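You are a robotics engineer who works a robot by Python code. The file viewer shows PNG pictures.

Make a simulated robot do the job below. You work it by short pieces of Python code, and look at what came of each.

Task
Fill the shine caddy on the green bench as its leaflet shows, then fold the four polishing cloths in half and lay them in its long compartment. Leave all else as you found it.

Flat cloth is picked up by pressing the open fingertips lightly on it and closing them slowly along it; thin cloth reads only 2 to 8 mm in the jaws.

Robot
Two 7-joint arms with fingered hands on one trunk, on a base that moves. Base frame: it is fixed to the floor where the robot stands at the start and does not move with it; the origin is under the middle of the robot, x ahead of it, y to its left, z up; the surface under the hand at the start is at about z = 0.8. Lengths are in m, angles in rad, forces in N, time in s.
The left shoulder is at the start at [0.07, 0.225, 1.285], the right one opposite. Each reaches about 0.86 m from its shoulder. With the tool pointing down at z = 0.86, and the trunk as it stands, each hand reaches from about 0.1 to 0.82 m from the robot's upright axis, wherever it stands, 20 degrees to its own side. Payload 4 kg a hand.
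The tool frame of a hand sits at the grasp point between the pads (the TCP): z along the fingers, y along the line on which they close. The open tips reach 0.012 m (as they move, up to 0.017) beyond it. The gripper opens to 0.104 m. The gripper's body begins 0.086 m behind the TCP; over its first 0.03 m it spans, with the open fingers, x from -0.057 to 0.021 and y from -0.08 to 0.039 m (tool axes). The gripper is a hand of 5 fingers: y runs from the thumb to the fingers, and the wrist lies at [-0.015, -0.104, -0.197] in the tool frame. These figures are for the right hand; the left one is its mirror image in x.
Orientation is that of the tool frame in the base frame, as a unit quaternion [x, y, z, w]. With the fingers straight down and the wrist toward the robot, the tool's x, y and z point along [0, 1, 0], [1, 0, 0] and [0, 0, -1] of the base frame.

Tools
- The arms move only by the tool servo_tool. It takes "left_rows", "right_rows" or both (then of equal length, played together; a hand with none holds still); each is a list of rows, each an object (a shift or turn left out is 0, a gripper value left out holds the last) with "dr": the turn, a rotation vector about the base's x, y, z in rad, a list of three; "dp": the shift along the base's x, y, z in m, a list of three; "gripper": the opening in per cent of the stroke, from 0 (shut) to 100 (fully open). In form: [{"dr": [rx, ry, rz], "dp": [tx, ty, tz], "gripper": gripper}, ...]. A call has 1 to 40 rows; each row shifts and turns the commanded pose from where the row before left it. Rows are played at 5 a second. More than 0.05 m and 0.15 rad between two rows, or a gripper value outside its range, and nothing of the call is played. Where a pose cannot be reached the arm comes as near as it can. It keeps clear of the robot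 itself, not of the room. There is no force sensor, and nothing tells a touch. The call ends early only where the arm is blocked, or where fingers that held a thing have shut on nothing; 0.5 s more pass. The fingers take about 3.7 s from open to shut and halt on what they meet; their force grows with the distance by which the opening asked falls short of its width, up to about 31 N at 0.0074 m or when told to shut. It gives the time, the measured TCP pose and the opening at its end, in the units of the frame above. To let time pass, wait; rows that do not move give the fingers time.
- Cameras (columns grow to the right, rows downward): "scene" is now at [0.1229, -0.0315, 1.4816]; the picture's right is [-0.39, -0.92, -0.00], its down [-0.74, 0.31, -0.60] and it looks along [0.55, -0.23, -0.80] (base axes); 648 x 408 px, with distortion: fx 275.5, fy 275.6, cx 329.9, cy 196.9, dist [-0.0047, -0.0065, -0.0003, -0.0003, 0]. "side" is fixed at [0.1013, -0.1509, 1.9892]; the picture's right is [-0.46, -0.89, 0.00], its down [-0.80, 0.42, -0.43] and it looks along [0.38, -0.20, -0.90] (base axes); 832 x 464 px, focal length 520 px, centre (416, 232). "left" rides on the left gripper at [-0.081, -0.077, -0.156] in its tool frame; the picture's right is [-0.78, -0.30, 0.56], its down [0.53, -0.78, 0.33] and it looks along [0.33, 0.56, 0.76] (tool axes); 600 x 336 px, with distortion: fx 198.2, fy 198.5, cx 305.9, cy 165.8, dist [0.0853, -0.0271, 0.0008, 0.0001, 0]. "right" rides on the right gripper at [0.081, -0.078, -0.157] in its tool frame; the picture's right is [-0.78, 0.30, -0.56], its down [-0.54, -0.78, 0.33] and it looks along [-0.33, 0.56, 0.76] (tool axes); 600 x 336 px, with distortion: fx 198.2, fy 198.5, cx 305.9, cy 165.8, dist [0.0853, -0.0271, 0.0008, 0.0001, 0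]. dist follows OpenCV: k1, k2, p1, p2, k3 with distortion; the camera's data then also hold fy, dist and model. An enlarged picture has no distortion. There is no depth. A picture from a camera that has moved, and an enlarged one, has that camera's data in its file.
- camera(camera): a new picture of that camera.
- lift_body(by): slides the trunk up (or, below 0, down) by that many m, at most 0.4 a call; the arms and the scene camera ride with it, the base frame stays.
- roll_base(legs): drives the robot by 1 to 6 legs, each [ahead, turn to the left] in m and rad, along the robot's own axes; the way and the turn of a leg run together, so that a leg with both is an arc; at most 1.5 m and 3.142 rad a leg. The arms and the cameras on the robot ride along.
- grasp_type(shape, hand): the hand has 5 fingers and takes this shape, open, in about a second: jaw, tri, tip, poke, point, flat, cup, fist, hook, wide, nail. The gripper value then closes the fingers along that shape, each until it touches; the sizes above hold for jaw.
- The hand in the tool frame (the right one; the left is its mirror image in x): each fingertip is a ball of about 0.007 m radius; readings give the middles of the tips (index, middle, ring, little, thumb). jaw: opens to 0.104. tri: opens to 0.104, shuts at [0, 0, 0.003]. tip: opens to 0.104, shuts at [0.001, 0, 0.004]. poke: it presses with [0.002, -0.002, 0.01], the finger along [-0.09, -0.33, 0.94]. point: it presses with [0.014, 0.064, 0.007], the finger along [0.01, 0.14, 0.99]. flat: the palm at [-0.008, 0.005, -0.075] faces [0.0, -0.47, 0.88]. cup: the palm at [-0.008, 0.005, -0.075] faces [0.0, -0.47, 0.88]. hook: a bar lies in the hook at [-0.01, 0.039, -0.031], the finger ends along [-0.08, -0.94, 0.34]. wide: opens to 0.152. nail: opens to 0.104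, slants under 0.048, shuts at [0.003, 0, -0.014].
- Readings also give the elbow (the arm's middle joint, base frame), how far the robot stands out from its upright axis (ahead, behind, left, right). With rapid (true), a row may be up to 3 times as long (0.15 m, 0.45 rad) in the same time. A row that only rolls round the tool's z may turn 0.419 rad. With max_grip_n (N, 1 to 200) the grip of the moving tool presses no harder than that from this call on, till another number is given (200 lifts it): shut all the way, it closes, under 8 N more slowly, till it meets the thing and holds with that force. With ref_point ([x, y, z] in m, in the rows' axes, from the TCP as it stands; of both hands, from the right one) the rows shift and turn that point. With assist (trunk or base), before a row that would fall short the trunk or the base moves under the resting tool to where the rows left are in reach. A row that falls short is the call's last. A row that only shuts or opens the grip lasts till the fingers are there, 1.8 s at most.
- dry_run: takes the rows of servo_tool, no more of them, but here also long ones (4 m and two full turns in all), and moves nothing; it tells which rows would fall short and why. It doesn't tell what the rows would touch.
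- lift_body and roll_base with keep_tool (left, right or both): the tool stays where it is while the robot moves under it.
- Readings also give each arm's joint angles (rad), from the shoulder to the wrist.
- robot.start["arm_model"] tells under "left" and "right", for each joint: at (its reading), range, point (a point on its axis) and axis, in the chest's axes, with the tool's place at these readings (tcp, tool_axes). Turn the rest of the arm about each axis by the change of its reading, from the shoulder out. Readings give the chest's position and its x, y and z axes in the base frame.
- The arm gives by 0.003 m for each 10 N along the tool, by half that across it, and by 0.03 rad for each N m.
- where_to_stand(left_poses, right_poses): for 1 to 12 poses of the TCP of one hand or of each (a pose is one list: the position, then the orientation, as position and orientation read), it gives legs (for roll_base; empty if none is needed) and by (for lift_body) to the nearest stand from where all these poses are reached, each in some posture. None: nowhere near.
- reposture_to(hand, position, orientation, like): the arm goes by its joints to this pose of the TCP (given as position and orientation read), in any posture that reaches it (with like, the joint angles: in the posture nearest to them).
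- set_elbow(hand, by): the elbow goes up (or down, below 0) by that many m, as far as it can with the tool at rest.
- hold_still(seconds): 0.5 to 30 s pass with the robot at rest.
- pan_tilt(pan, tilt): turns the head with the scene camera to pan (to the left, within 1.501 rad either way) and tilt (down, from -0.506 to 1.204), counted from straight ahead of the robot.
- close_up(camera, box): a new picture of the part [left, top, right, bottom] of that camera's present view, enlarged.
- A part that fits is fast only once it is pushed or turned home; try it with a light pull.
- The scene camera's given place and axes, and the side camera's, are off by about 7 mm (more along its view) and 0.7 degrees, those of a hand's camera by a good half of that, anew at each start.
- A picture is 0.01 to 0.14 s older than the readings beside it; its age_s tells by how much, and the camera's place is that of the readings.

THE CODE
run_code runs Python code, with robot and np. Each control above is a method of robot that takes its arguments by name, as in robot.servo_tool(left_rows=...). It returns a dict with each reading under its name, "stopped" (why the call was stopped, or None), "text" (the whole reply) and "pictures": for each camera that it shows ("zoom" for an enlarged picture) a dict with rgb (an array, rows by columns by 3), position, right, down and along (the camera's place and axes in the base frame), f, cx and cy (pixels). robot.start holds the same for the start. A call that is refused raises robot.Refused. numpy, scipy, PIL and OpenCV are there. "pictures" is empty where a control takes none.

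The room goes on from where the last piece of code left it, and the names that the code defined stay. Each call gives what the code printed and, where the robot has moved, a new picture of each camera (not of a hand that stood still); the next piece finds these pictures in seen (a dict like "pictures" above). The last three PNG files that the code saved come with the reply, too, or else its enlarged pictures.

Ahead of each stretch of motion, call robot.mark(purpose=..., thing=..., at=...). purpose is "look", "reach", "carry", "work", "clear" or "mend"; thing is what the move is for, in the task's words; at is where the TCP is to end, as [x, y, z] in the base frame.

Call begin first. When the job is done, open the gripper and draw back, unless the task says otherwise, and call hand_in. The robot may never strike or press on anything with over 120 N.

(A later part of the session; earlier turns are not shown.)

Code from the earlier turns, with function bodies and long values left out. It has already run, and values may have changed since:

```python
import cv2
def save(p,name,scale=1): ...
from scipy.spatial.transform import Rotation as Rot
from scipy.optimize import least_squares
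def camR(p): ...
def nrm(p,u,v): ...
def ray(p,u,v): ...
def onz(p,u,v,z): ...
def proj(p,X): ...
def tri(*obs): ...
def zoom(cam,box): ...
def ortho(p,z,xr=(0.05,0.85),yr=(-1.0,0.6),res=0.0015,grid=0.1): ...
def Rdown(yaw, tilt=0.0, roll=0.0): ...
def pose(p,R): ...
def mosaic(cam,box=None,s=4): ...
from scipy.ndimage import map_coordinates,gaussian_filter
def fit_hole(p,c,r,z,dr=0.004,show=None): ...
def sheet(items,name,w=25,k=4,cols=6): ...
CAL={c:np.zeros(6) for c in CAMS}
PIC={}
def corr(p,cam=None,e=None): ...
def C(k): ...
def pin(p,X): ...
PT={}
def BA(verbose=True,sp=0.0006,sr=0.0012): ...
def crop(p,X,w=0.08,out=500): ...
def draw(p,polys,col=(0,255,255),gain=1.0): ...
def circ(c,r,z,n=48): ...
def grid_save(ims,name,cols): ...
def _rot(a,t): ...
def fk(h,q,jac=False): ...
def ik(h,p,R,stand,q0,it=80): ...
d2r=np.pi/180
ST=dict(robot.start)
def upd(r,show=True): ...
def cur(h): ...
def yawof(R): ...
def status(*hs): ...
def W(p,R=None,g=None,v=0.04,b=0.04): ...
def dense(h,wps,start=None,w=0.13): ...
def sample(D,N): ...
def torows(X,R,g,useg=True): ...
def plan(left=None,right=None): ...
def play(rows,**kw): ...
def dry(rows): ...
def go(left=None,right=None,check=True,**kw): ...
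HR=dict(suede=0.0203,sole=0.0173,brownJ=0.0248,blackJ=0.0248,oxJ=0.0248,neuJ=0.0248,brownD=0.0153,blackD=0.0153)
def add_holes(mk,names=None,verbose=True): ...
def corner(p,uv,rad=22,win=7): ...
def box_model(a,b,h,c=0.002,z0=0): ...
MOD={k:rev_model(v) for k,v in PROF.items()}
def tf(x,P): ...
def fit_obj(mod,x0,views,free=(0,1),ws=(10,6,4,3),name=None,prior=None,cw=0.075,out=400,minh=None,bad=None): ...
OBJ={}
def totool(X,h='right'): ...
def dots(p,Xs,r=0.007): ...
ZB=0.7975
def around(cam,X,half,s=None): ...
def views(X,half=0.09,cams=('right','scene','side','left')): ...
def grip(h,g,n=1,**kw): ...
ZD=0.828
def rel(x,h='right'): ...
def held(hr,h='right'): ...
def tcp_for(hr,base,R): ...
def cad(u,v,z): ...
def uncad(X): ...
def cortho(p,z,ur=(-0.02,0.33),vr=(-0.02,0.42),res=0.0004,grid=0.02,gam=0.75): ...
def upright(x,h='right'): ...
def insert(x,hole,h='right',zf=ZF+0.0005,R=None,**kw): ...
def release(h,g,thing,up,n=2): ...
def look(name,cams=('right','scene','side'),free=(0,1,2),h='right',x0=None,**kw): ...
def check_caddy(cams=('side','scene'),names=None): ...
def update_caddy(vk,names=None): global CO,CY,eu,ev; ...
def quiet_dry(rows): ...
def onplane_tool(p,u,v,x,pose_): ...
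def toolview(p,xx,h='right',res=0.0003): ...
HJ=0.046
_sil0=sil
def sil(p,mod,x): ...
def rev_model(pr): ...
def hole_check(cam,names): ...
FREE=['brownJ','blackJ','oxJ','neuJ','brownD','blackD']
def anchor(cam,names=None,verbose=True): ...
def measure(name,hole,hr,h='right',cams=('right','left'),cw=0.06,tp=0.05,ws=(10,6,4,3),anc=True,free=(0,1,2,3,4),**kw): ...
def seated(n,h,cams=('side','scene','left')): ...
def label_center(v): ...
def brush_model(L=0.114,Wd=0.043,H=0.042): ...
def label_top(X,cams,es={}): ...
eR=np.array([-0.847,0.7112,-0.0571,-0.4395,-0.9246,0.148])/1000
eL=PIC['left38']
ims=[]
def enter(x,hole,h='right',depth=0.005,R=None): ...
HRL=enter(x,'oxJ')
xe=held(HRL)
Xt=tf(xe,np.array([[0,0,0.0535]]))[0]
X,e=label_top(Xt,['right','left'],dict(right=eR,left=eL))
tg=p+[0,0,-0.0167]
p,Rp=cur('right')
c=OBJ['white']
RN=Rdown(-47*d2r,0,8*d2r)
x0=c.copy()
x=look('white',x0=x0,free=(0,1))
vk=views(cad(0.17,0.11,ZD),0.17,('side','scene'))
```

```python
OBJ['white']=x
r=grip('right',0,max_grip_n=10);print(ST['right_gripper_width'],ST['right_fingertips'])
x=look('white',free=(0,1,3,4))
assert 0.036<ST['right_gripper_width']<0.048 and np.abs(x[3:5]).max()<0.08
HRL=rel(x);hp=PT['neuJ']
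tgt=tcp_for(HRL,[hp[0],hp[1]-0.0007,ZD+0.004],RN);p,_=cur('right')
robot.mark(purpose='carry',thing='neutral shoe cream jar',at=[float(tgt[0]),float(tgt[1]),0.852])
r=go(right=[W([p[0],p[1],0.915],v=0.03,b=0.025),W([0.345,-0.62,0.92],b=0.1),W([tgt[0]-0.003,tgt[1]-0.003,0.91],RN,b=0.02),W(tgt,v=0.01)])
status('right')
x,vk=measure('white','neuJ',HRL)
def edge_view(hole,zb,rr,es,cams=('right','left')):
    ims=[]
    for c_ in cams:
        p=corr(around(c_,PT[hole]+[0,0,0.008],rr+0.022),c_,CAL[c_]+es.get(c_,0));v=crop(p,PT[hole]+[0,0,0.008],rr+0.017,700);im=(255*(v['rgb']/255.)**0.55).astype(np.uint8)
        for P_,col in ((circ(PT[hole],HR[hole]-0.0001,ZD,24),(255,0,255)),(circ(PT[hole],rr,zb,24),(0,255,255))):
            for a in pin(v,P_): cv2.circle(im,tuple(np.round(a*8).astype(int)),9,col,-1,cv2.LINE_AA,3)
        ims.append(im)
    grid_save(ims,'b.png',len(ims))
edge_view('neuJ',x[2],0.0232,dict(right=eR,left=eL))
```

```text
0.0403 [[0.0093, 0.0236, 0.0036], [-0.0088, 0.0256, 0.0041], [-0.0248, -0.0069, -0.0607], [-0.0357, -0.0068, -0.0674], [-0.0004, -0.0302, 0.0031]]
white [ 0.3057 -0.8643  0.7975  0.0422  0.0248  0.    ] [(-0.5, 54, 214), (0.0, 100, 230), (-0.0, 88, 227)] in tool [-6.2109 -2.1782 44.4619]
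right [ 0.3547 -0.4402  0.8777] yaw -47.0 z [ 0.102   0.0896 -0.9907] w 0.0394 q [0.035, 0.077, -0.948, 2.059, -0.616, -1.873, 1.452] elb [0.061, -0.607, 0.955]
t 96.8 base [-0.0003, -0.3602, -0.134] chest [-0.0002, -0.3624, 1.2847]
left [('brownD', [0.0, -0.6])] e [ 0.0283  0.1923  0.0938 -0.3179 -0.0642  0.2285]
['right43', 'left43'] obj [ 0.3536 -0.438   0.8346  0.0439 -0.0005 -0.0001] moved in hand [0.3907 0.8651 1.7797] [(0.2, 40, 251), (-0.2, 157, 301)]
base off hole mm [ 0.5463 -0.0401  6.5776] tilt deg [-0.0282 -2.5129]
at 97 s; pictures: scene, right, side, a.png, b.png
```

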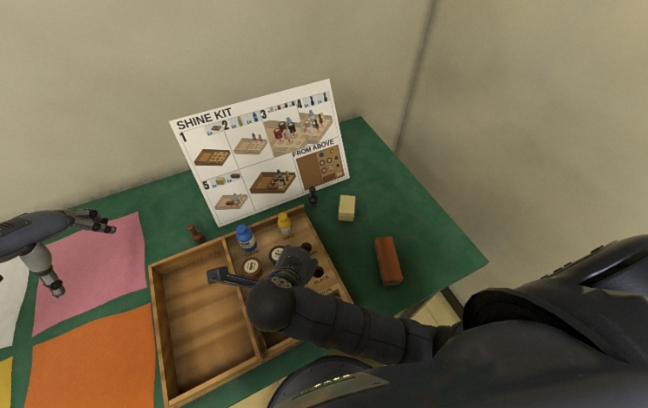

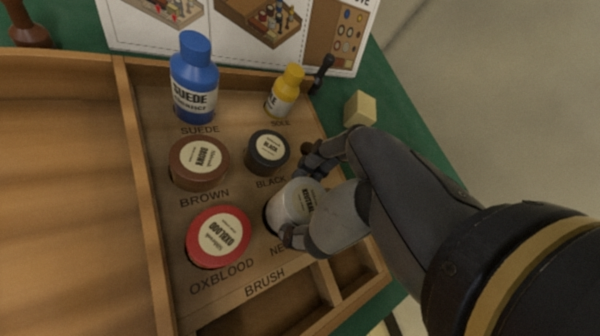

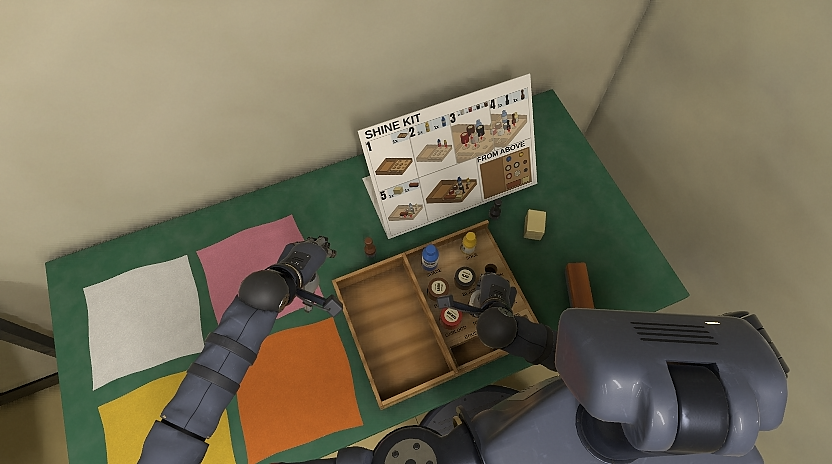

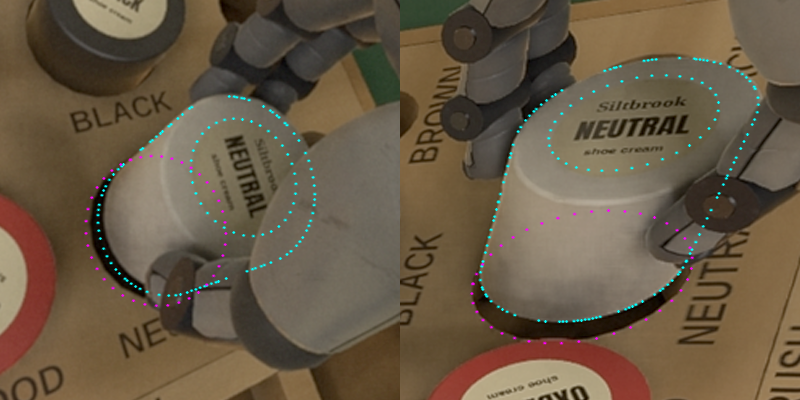

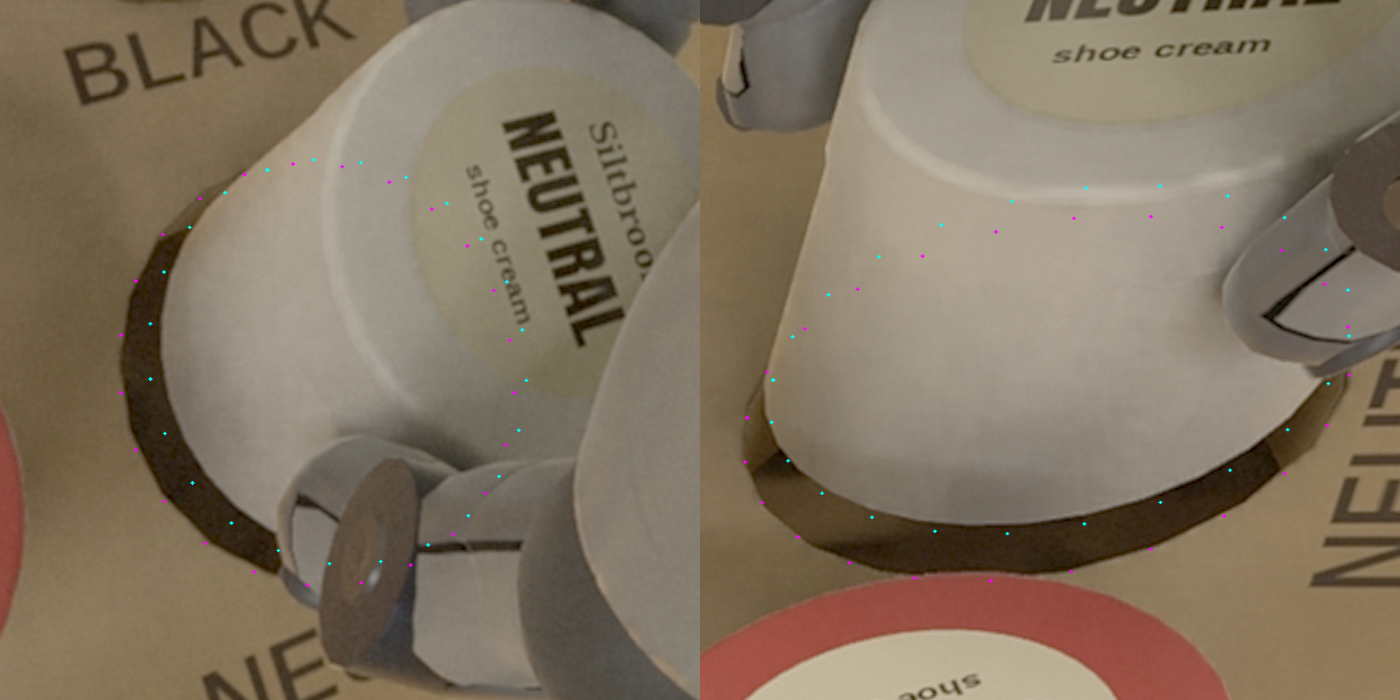

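```python
x[:2]=PT['neuJ'][:2]+[0.0005,-0.0012];x[2]=0.834;x[3:5]=[0.02,0]
HRL=enter(x,'neuJ');status('right');print(ST['right_fingertips'])
x,vk=measure('white','neuJ',HRL,minh=0.83,tp=0.03)
edge_view('neuJ',ZD,0.0232,dict(right=eR,left=eL))
```

```text
tcp off mm [0.2 0.3 0.2] chest [-0.0001, -0.3624, 1.2847]
right [ 0.3544 -0.4387  0.8669] yaw -47.0 z [ 0.102   0.0896 -0.9907] w 0.0386 q [0.024, 0.08, -0.949, 2.033, -0.616, -1.841, 1.471] elb [0.057, -0.608, 0.955]
t 98.2 base [-0.0003, -0.3602, -0.134] chest [-0.0001, -0.3624, 1.2847]
[[0.0101, 0.024, 0.0041], [-0.0101, 0.0263, 0.0043], [-0.025, -0.0039, -0.0652], [-0.0372, -0.0069, -0.0709], [-0.0004, -0.0302, 0.0031]]
left [('brownD', [-0.0, -0.6]), ('blackD', [0.0, -0.7])] e [-0.0632  0.297   0.005  -0.1152 -0.2332  0.508 ]
['right44', 'left44'] obj [ 0.3531 -0.4377  0.8232  0.0336  0.0097 -0.0001] moved in hand [-0.1582 -0.031   0.0092] [(-1.0, 40, 245), (0.2, 86, 287)]
base off hole mm [ 0.0418  0.269  -4.7908] tilt deg [ 0.5571 -1.9228]
at 98 s; pictures: scene, right, side, a.png, b.png
```

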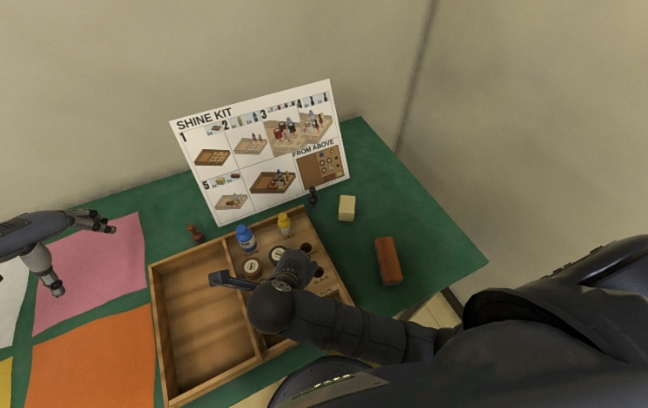

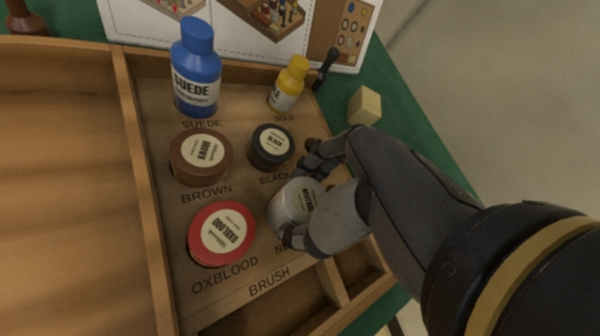

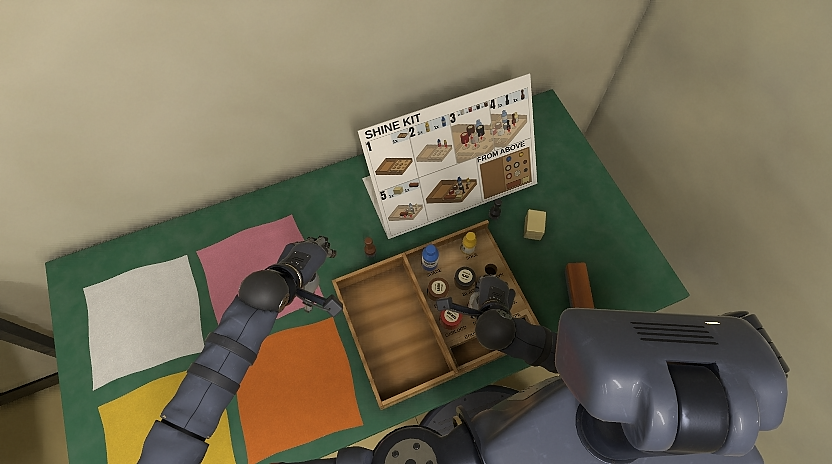

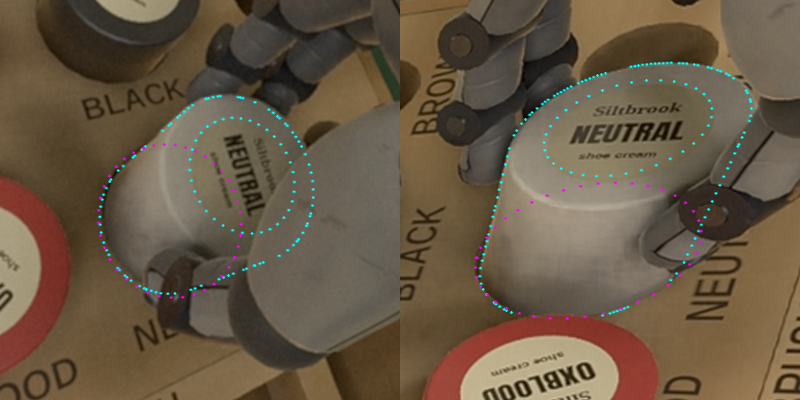

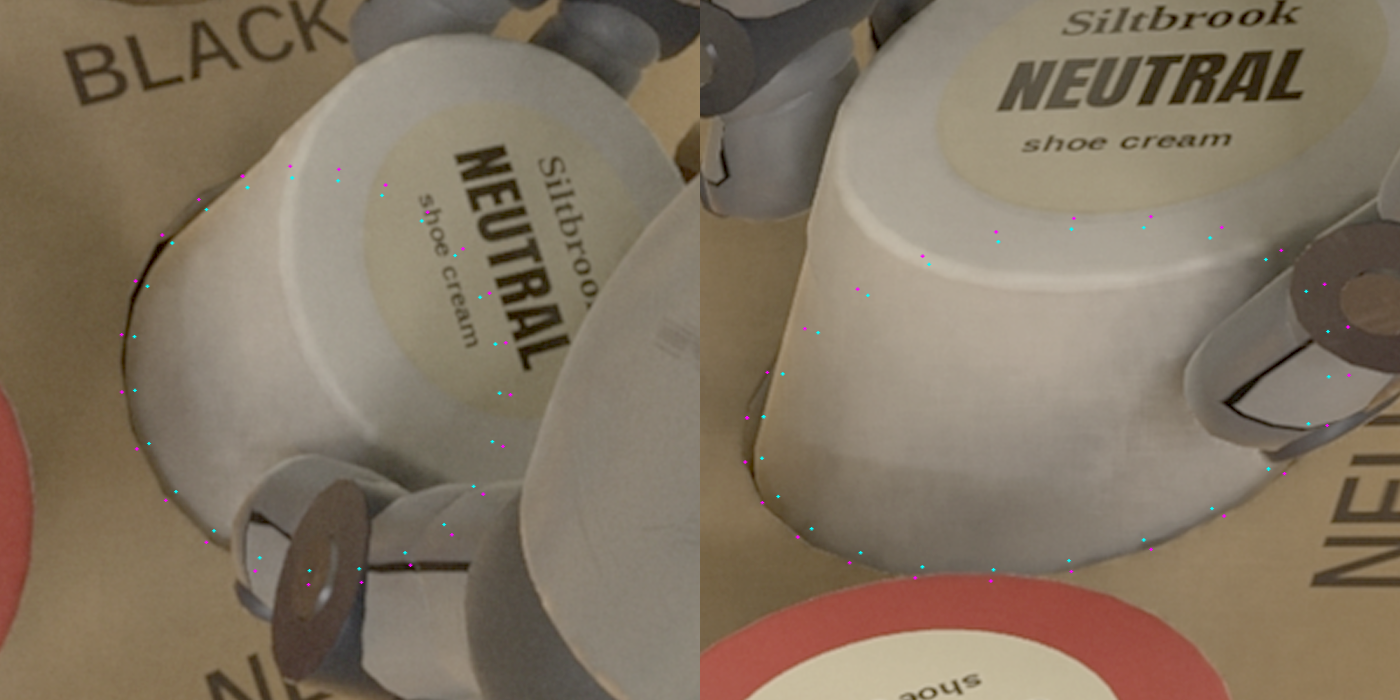

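```python
p,R=cur('right');tg=p+[0,0.0003,-0.0167]
r=go(right=[W(tg,v=0.006)]);print((cur('right')[0]-tg)*1000,ST['chest position'])
assert np.abs(cur('right')[0]-tg).max()<0.0015
p,Rp=cur('right')
release('right',52,'neutral shoe cream jar',0.95);print(ST['right_gripper_width'],cur('right')[0]-p)
FREE.remove('neuJ')
x0=OBJ['dB'].copy();x0[2]=ZB
c,ims,med=fit_obj(MOD['daub'],x0,[C(k) for k in ['side0','scene0','left0','left2','scene2']],free=(0,1));print(c,med);OBJ['dB']=c
RD=Rdown(35*d2r);HD=0.052
robot.mark(purpose='reach',thing='brown dauber',at=[float(c[0]),float(c[1]),ZB+HD])
rows=plan(right=[W([p[0],p[1],0.92],v=0.025,b=0.03),W([0.43,-0.40,0.97],Rdown(-5*d2r),g=45,b=0.05),W([c[0],c[1],0.945],RD,g=38,b=0.035),W([c[0],c[1],ZB+HD],v=0.02)])
print(dry(rows))
```

```text
[ 0.7 -0.2  0.1] [-0.0002, -0.3624, 1.2848]
0.0545 [-0.0002  0.0003  0.0002]
[ 0.6035 -0.2801  0.7975  0.      0.      0.    ] [(-0.3, 52, 100), (-0.5, 44, 121), (-0.3, 58, 122), (-0.2, 68, 124), (-0.4, 66, 135)]
every row is in reach
right fingertips at the last pose, as now bent (base frame): [[0.626, -0.253, 0.845], [0.636, -0.268, 0.845], [0.612, -0.305, 0.907], [0.618, -0.315, 0.914], [0.573, -0.301, 0.846]]
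at 101 s; pictures: scene, right, side
```

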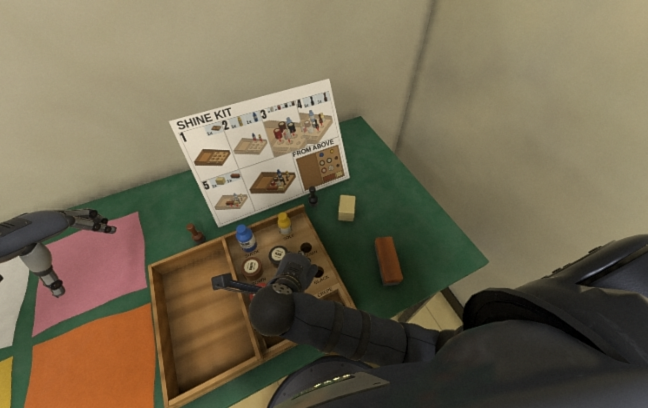

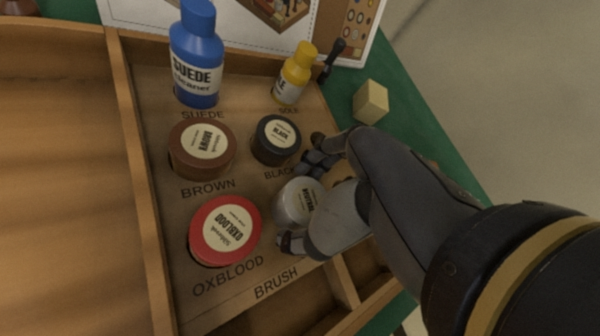

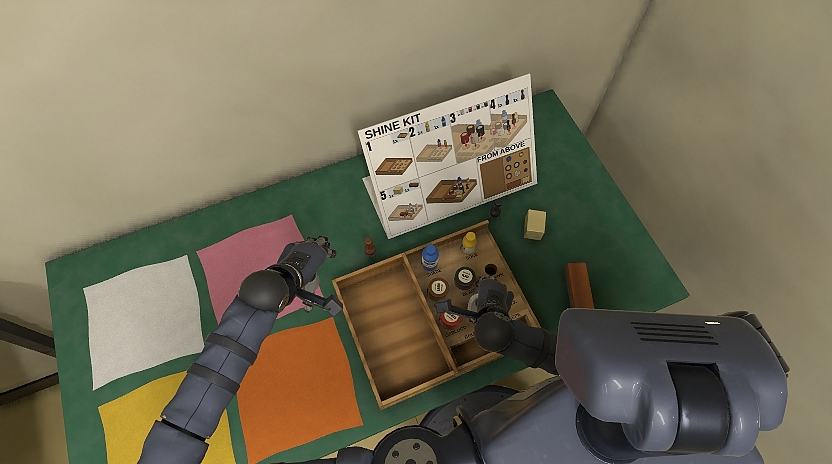

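```python
r=play(rows);status('right');print(ST['right_fingertips'])
x=look('dB',free=(0,1),cams=('right','left','side'),cw=0.055)
seated('white','neuJ',('scene','left'))
```

```text
right [ 0.6029 -0.2796  0.8495] yaw 35.0 z [-0.0072 -0.0008 -1.    ] w 0.0398 q [1.037, -0.108, -1.466, 0.897, 0.806, -0.759, 0.415] elb [0.325, -0.5771, 1.12]
t 105.1 base [-0.0003, -0.3602, -0.134] chest [-0.0001, -0.3623, 1.2841]
[[0.0079, 0.0268, 0.0034], [-0.0096, 0.0272, 0.0041], [-0.0252, -0.0072, -0.055], [-0.0353, -0.0093, -0.0625], [0.0001, -0.0281, 0.0028]]
dB [ 0.6024 -0.2796  0.7975  0.      0.      0.    ] [(-0.6, 52, 159), (-0.1, 58, 165), (-0.1, 64, 139)] in tool [ 0.0824 -0.0382 52.0019]
seated white z 0.8063 off [-0.4739 -2.4984] tilt [-1.6056  0.3177] [(-0.5, 77, 202), (-0.2, 84, 241)]
at 105 s; pictures: scene, right, side, a.png, b.png
```

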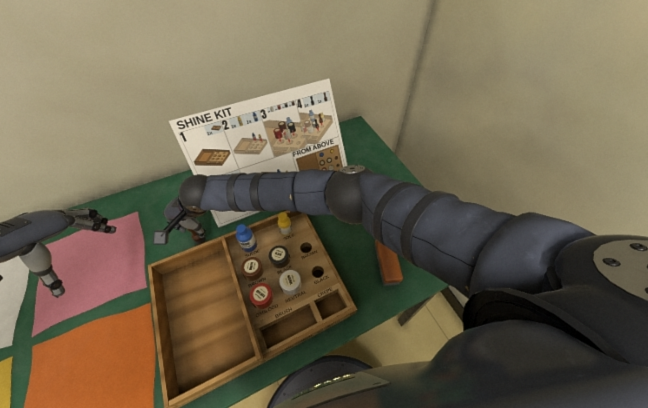

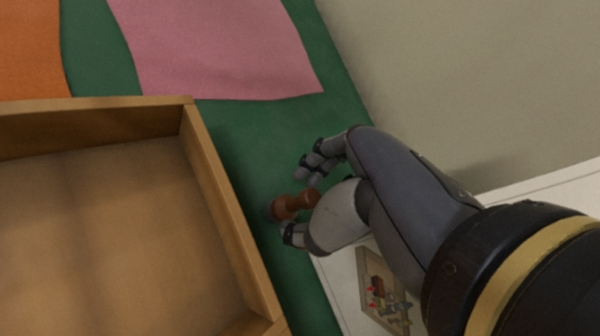

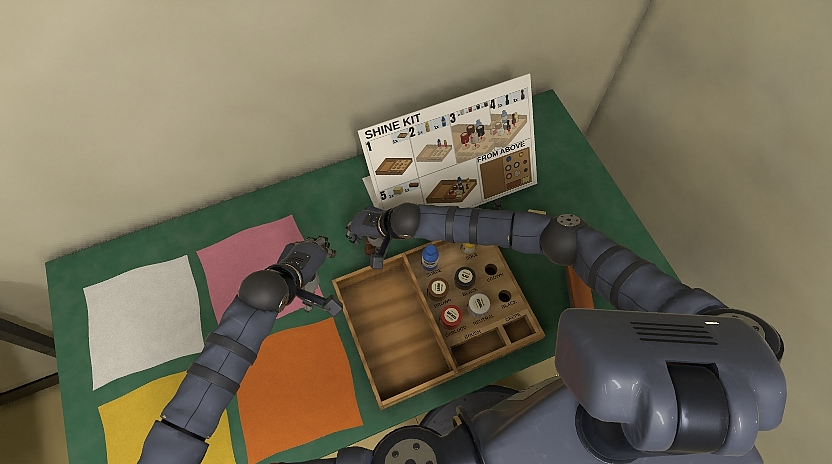

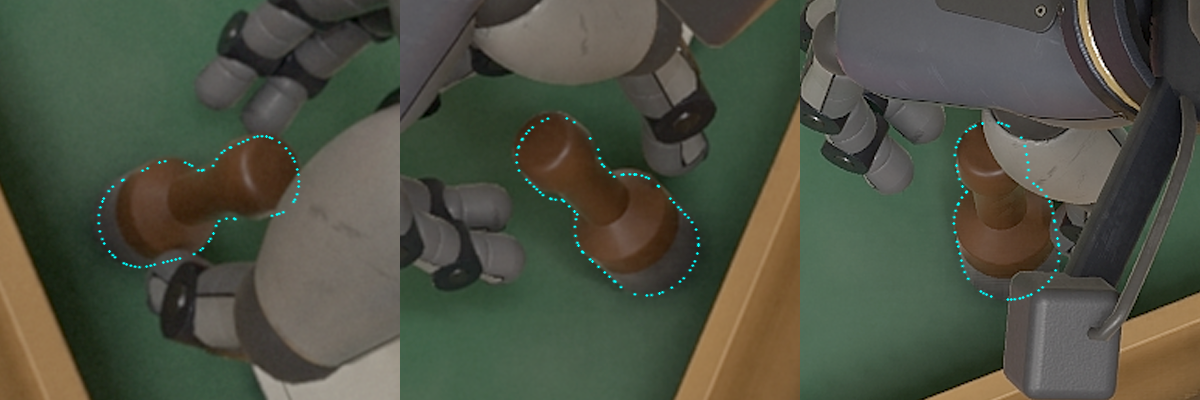

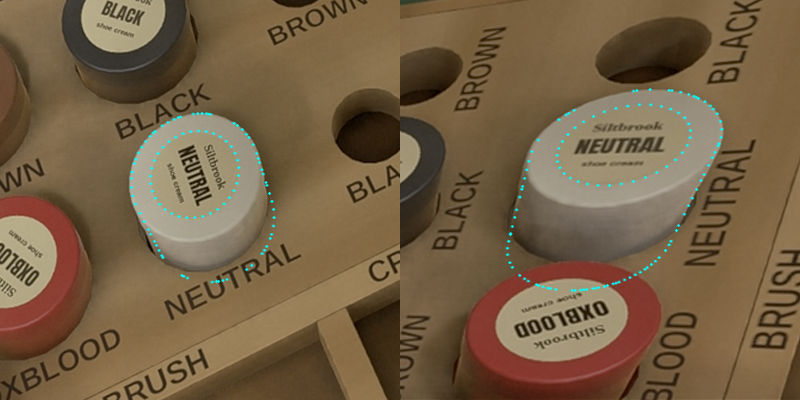

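```python
OBJ['dB']=x
r=grip('right',0,max_grip_n=6);print(ST['right_gripper_width'],ST['right_fingertips'])
x=look('dB',free=(0,1,3,4),cams=('right','left','side'),cw=0.055,ws=(14,10,6,4,3))
```

```text
0.005 [[0.0093, 0.0108, 0.0053], [-0.0088, 0.009, 0.0042], [-0.0249, -0.0084, -0.0595], [-0.0354, -0.007, -0.0658], [-0.0003, -0.0129, 0.0029]]
dB [ 0.603  -0.2793  0.7975 -0.0238  0.0785  0.    ] [(-0.8, 23, 167), (0.1, 93, 174), (-0.3, 48, 144)] in tool [ 0.8168  0.8597 51.5007]
at 107 s; pictures: scene, right, side, a.png
```

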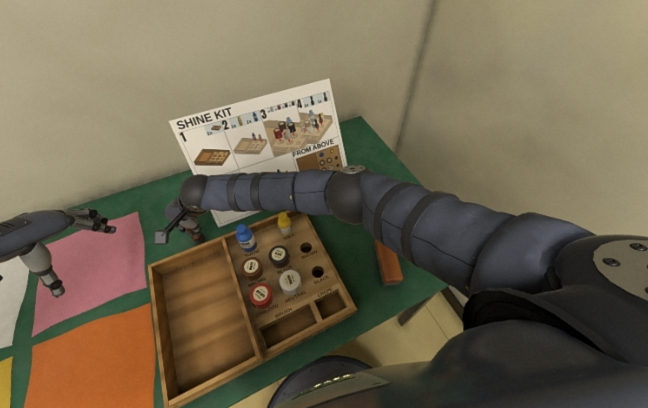

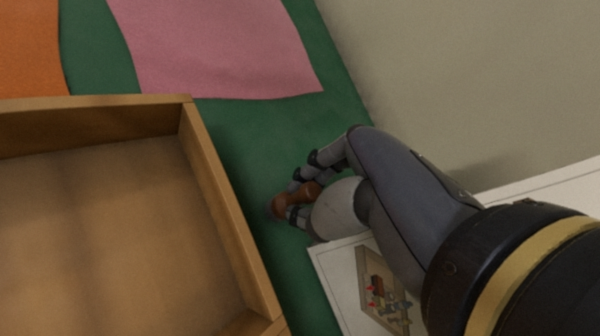

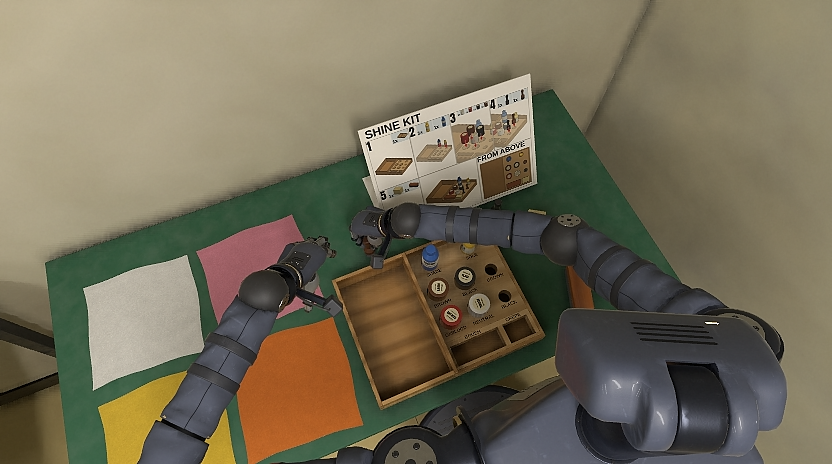

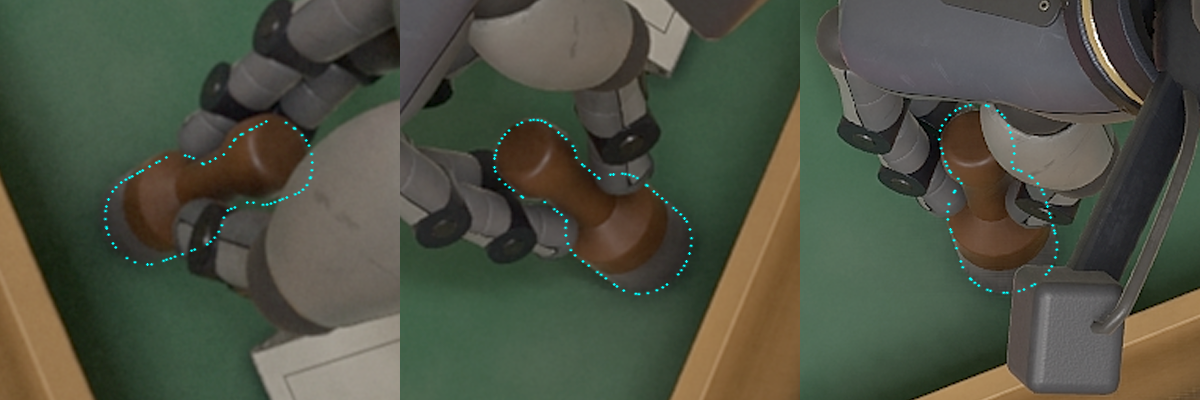

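```python
HRL=rel(x);hp=PT['brownD']
R1=Rot.from_euler('z',-32*d2r)*upright(x)
tgt=tcp_for(HRL,[hp[0],hp[1],ZD+0.009],R1);p,_=cur('right')
robot.mark(purpose='carry',thing='brown dauber',at=[float(tgt[0]),float(tgt[1]),0.858])
r=go(right=[W([p[0],p[1],0.99],v=0.03,b=0.04),W([tgt[0],tgt[1],0.99],R1,b=0.04),W([tgt[0],tgt[1],0.91],v=0.03,b=0),W(tgt,v=0.012)])
status('right');print(ST['right_fingertips'])
x,vk=measure('dB','brownD',HRL,cams=('right','left','scene','side'),cw=0.05,ws=(16,12,8,6,4,3),tp=0.1)
```

```text
right [ 0.4148 -0.512   0.8886] yaw 2.8 z [ 0.0726 -0.0195 -0.9972] w 0.0036 q [0.871, 0.726, -1.569, 2.159, 0.164, -1.335, 1.396] elb [0.209, -0.824, 1.118]
t 111.3 base [-0.0003, -0.3602, -0.134] chest [-0.0004, -0.3625, 1.2853]
[[0.0105, 0.0118, 0.005], [-0.0077, 0.0079, 0.0042], [-0.025, -0.0052, -0.0645], [-0.0375, -0.0047, -0.0707], [0.0004, -0.0114, 0.0035]]
right [('blackD', [0.2, 0.1])] e [ 0.0031  0.1239 -0.0666 -0.1056 -0.0123 -0.0284]
left [('blackD', [0.0, -0.8])] e [ 0.0546  0.2643  0.1067 -0.3686 -0.0726  0.3706]
scene [('blackD', [-0.4, -0.1])] e [-0.1005 -0.0847  0.0191  0.2122 -0.2351  0.0738]
side [('blackD', [-0.3, 0.1])] e [-0.0139 -0.0423  0.0077  0.1844 -0.0639 -0.0233]
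['right48', 'left48', 'scene48', 'side48'] obj [ 0.4196 -0.5104  0.8366 -0.0458 -0.0443 -0.5607] moved in hand [ 0.2101  1.7383 -0.6958] [(-0.3, 81, 179), (-0.1, 113, 234), (-0.2, 56, 157), (0.2, 55, 136)]
base off hole mm [-0.3497  2.6085  8.592 ] tilt deg [-1.6872  3.1775]
at 111 s; pictures: scene, right, side, a.png
```

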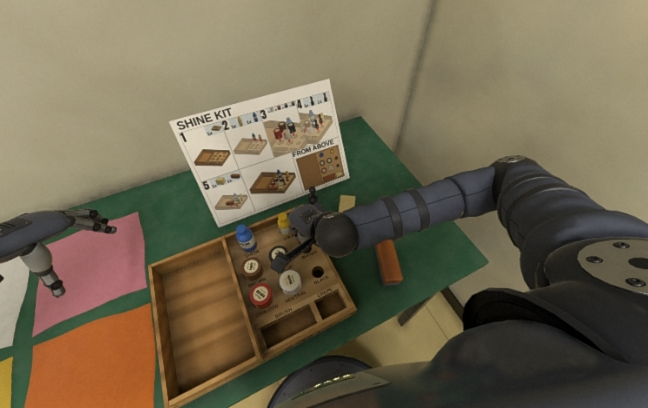

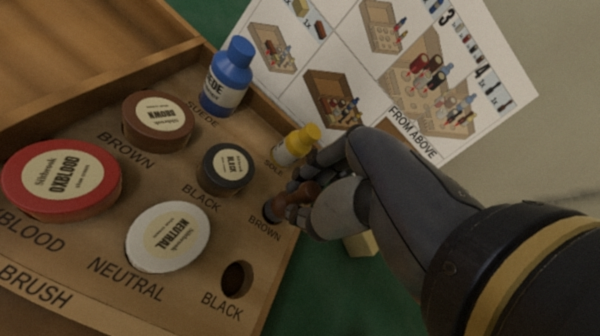

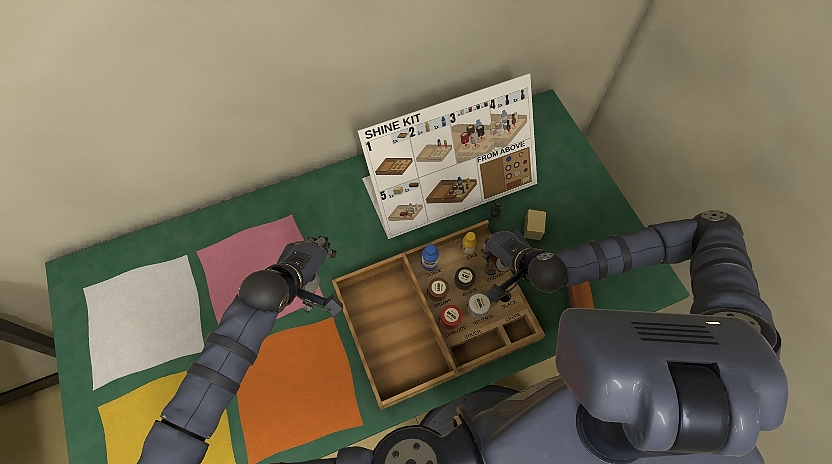

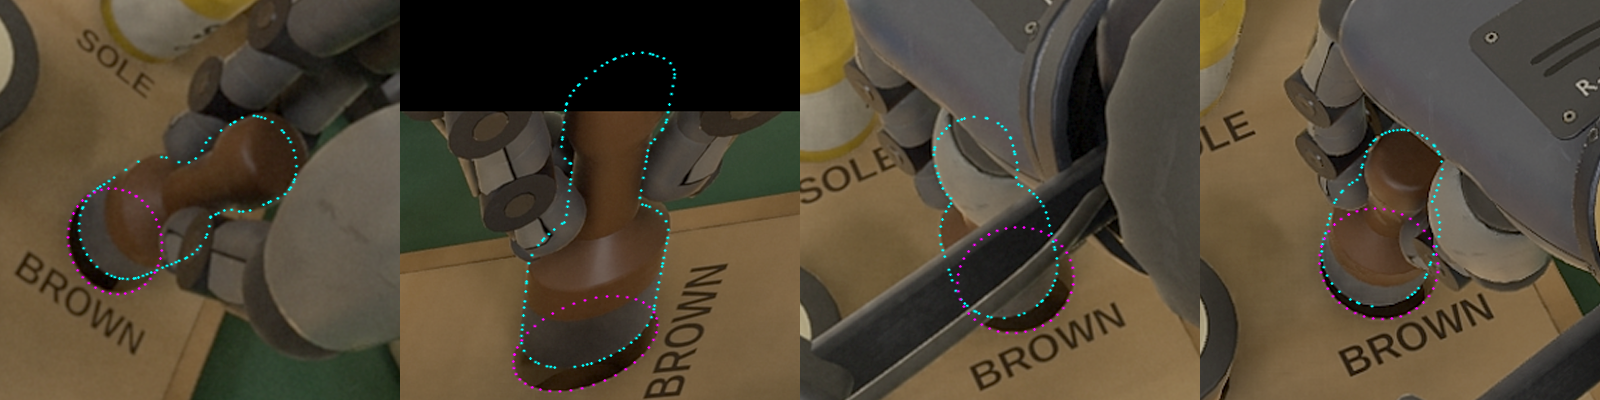

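```python
def dprof(z):
    rh,hh,hc,rs,hs,rk,hk,H=z
    return [(rh-0.001,0),(rh,0.001),(rh,hh),(rs,hc),(rs,hs),(rk,hk),(rk,H-0.003),(rk-0.0009,H-0.0009),(rk-0.003,H)]
def pmodel(pr,n=120,k=5):
    parts=[];S=[]
    for (r1,h1),(r2,h2) in zip(pr[:-1],pr[1:]):
        parts.append(np.vstack([circ((0,0),r1,h1,n),circ((0,0),r2,h2,n)]))
        for t in np.linspace(0,1,k): S.append(circ((0,0),r1+(r2-r1)*t,h1+(h2-h1)*t,n)[:-1])
    return dict(parts=parts,S=np.vstack(S),H=pr[-1][1])
from scipy.spatial import cKDTree
data=[('dB',['left0','left2','scene0','scene2','side0']),('dK',['right0','right2','scene2','side0'])]
z=np.array([0.0138,0.025,0.031,0.007,0.056,0.0095,0.06,0.073]);pos={n:OBJ[n][:2].copy() for n,_ in data}
VV={n:[crop(C(k),[*pos[n],0.835],0.055,400) for k in ks] for n,ks in data}
for w in (8,6,4,3):
    m_=pmodel(dprof(z));tree=cKDTree(m_['S']);O=[]
    for n,_ in data:
        for v in VV[n]:
            im=gaussian_filter(np.sqrt(v['rgb'].astype(np.float32)),(1,1,0));xx=np.r_[pos[n],ZB,0,0,0]
            S,uv,N=_sil0(v,m_,xx);ts=np.arange(-w,w+.01,0.25);Q=uv[:,None]+ts[None,:,None]*N[:,None]
            smp=lambda Q:np.stack([map_coordinates(im[...,c_],[Q[...,1],Q[...,0]],order=1,mode='nearest') for c_ in range(3)],-1)
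            G=np.linalg.norm(smp(Q+1.2*N[:,None])-smp(Q-1.2*N[:,None]),axis=-1);k=G.argmax(1);ok=(G.max(1)>0.35)&(k>0)&(k<len(ts)-1)
            O.append((n,v,tree.query(S)[1][ok],Q[np.arange(len(k)),k][ok],N[ok]))
    def f(y):
        S=pmodel(dprof(y[:8]))['S'];P={'dB':y[8:10],'dK':y[10:12]}
        return np.concatenate([((pin(v,S[i]+np.r_[P[n],ZB])-E)*N).sum(1) for n,v,i,E,N in O]+[(y[:8]-z)/0.002])
    s=least_squares(f,np.r_[z,pos['dB'],pos['dK']],loss='cauchy',f_scale=1,x_scale=0.001);z=s.x[:8];pos={'dB':s.x[8:10],'dK':s.x[10:12]}
print(z,pos);MOD['daub']=rev_model(dprof(z));OBJ['dK'][:3]=[*pos['dK'],ZB]
x,vk=measure('dB','brownD',rel(x),cams=('right','left','side'),cw=0.05,ws=(10,8,6,4,3),tp=0.1)
eL=PIC[vk[1]]
edge_view('brownD',x[2],z[0],dict(right=PIC[vk[0]],left=eL))
```

```text
[0.0141 0.0265 0.0315 0.0064 0.056  0.0092 0.0631 0.0744] {'dB': array([ 0.6026, -0.2799]), 'dK': array([ 0.5522, -0.6055])}
right [('blackD', [0.2, 0.1])] e [ 0.0041  0.1202 -0.0643 -0.1024 -0.0111 -0.0279]
left [('blackD', [0.0, -0.8])] e [ 0.055   0.2647  0.1065 -0.3689 -0.0719  0.3714]
side [('blackD', [-0.2, 0.1])] e [-0.0047 -0.0369  0.0055  0.1601 -0.0235 -0.0242]
['right49', 'left49', 'side49'] obj [ 0.4197 -0.5104  0.8375 -0.0457 -0.0481 -0.5607] moved in hand [ 0.1511 -0.0158  0.9079] [(-0.3, 91, 180), (0.2, 84, 230), (0.2, 68, 135)]
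base off hole mm [-0.1986  2.5927  9.4999] tilt deg [-1.8995  3.2335]
at 111 s; pictures: a.png, b.png
```

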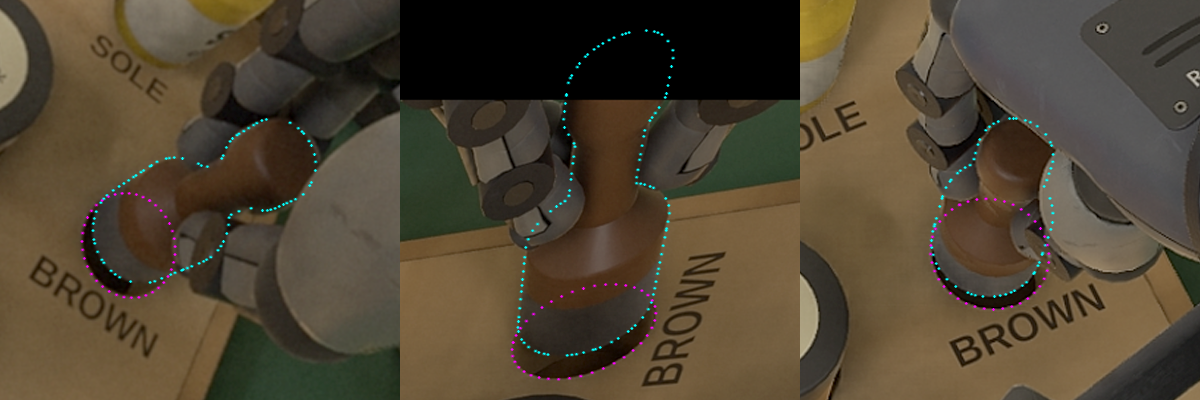

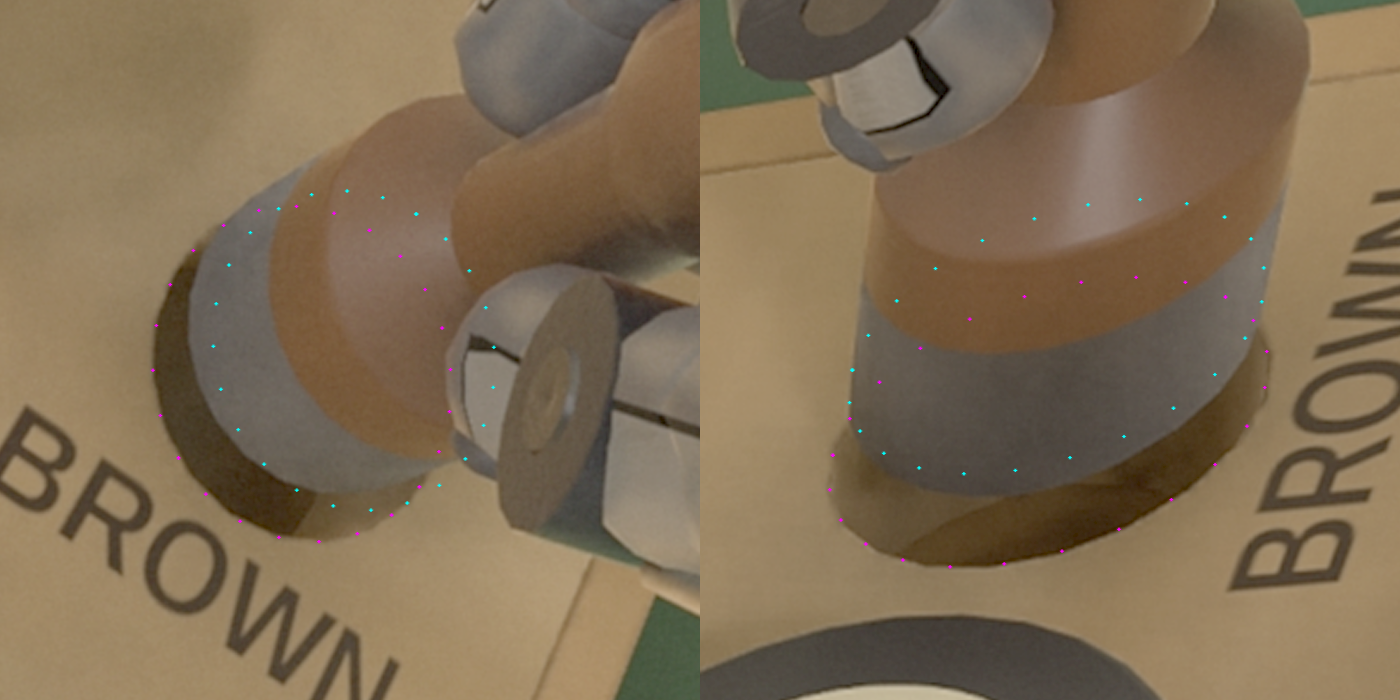

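```python
HRL=rel(x);R1=upright(x);hp=PT['brownD']
r=go(right=[W(tcp_for(HRL,[hp[0],hp[1],ZD+0.003],R1),R1,v=0.004)]);status('right');print(ST['right_fingertips'])
x,vk=measure('dB','brownD',HRL,cams=('right','left','side'),cw=0.05,tp=0.1)
edge_view('brownD',x[2],z[0],dict(right=PIC[vk[0]],left=PIC[vk[1]]))
```

```text
right [ 0.4176 -0.5185  0.8819] yaw 2.5 z [ 0.0459  0.0364 -0.9983] w 0.0043 q [0.862, 0.77, -1.548, 2.138, 0.208, -1.234, 1.396] elb [0.199, -0.834, 1.122]
t 112.3 base [-0.0003, -0.3602, -0.134] chest [-0.0003, -0.3625, 1.2852]
[[0.0105, 0.0118, 0.005], [-0.0077, 0.0079, 0.0042], [-0.025, -0.0052, -0.0645], [-0.0375, -0.0047, -0.0707], [0.002, -0.0118, 0.0033]]
right [('blackD', [-0.0, 0.5])] e [ 0.3367  0.1519  0.0305 -0.0856  0.2191 -0.1497]
left [('blackD', [0.0, -0.8])] e [ 0.0532  0.2649  0.1088 -0.3708 -0.0768  0.3705]
side [('blackD', [-0.3, 0.1])] e [-0.0095 -0.0405  0.0067  0.1764 -0.0445 -0.0244]
['right50', 'left50', 'side50'] obj [ 0.4206 -0.5146  0.8304 -0.0008  0.0117 -0.5636] moved in hand [-0.5773 -0.4867 -0.4408] [(-0.8, 55, 184), (0.2, 90, 231), (0.1, 86, 154)]
base off hole mm [ 0.662  -1.5391  2.4141] tilt deg [ 0.6476 -0.1397]
at 112 s; pictures: scene, right, side, a.png, b.png
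```

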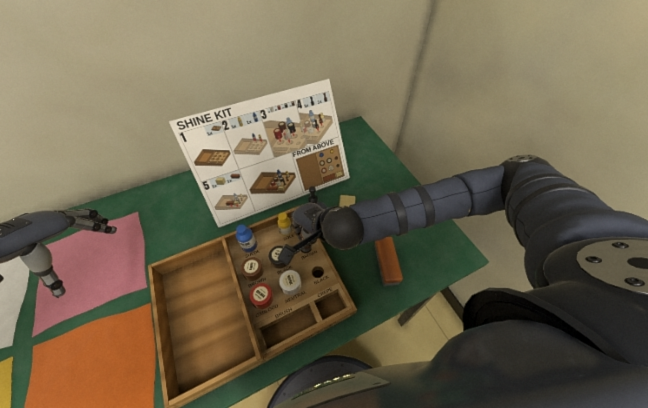

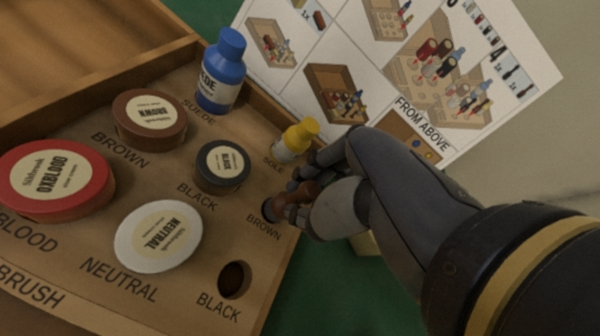

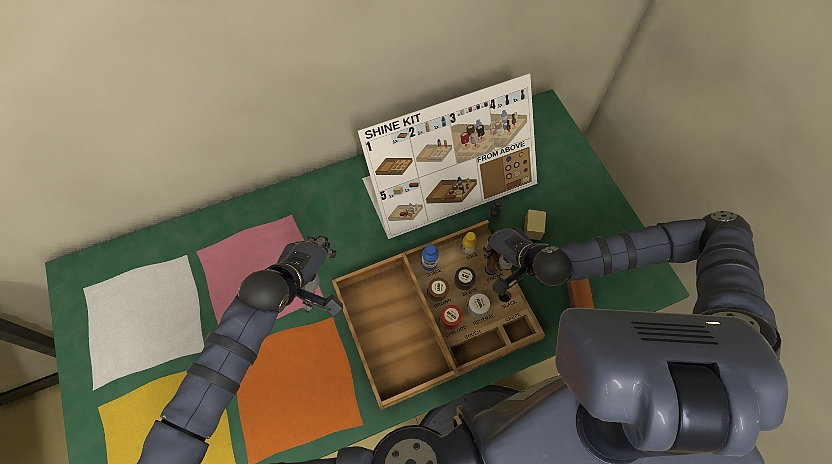

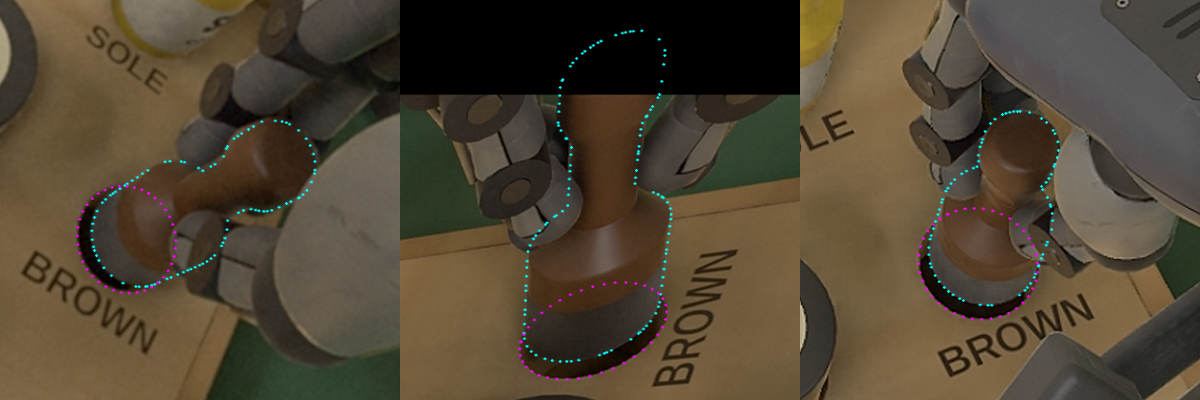

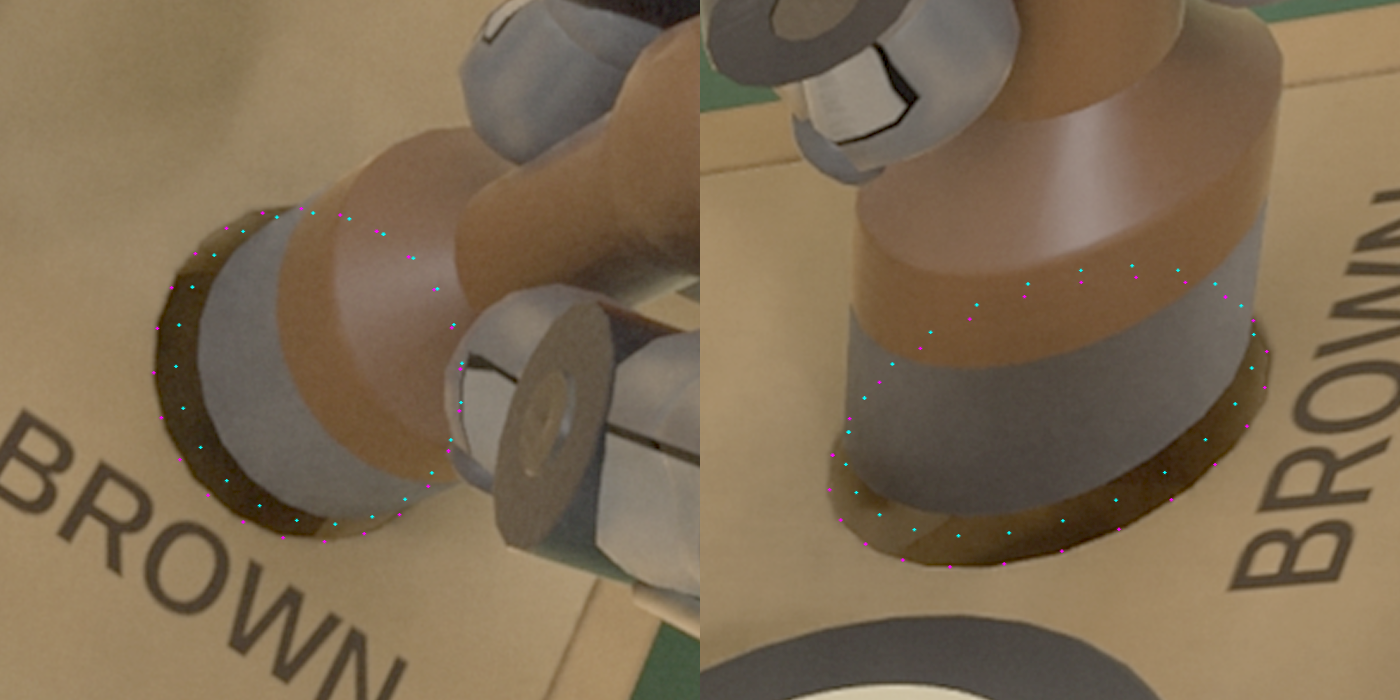

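```python
xx=x.copy();xx[:2]=PT['brownD'][:2]+0.85*(x[:2]-PT['brownD'][:2])
HRL=rel(x);_=enter(xx,'brownD');status('right');print(ST['right_fingertips'])
x,vk=measure('dB','brownD',HRL,cams=('right','left','side'),cw=0.05,tp=0.1,minh=0.829)
edge_view('brownD',ZD,z[0],dict(right=PIC[vk[0]],left=PIC[vk[1]]))
```

```text
tcp off mm [-0.4373  0.6917  0.3141] chest [-0.0002, -0.3625, 1.2852]
right [ 0.4166 -0.5165  0.8748] yaw 2.6 z [ 0.0458  0.0364 -0.9983] w 0.0043 q [0.846, 0.761, -1.553, 2.122, 0.188, -1.227, 1.401] elb [0.199, -0.831, 1.118]
t 113.5 base [-0.0003, -0.3602, -0.134] chest [-0.0002, -0.3625, 1.2852]
[[0.0105, 0.0118, 0.005], [-0.0077, 0.0079, 0.0042], [-0.025, -0.0052, -0.0645], [-0.0375, -0.0047, -0.0707], [0.002, -0.0118, 0.0033]]
right [('blackD', [0.1, 0.4])] e [ 0.2573  0.1954 -0.0249 -0.1299  0.155  -0.1266]
left [('blackD', [-0.0, -0.8])] e [ 0.0327  0.2596  0.129  -0.3798 -0.1249  0.3489]
side [('blackD', [-0.3, 0.1])] e [-0.0047 -0.0415  0.0061  0.1803 -0.0237 -0.0276]
['right51', 'left51', 'side51'] obj [ 0.4203 -0.5132  0.8239 -0.0133 -0.0063 -0.5607] moved in hand [ 0.7601 -0.6474  0.5656] [(-0.0, 53, 184), (-0.6, 54, 230), (-0.4, 33, 151)]
base off hole mm [ 0.4135 -0.1816 -4.1204] tilt deg [-0.1338  0.8229]
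at 113 s; pictures: scene, right, side, a.png, b.png
```

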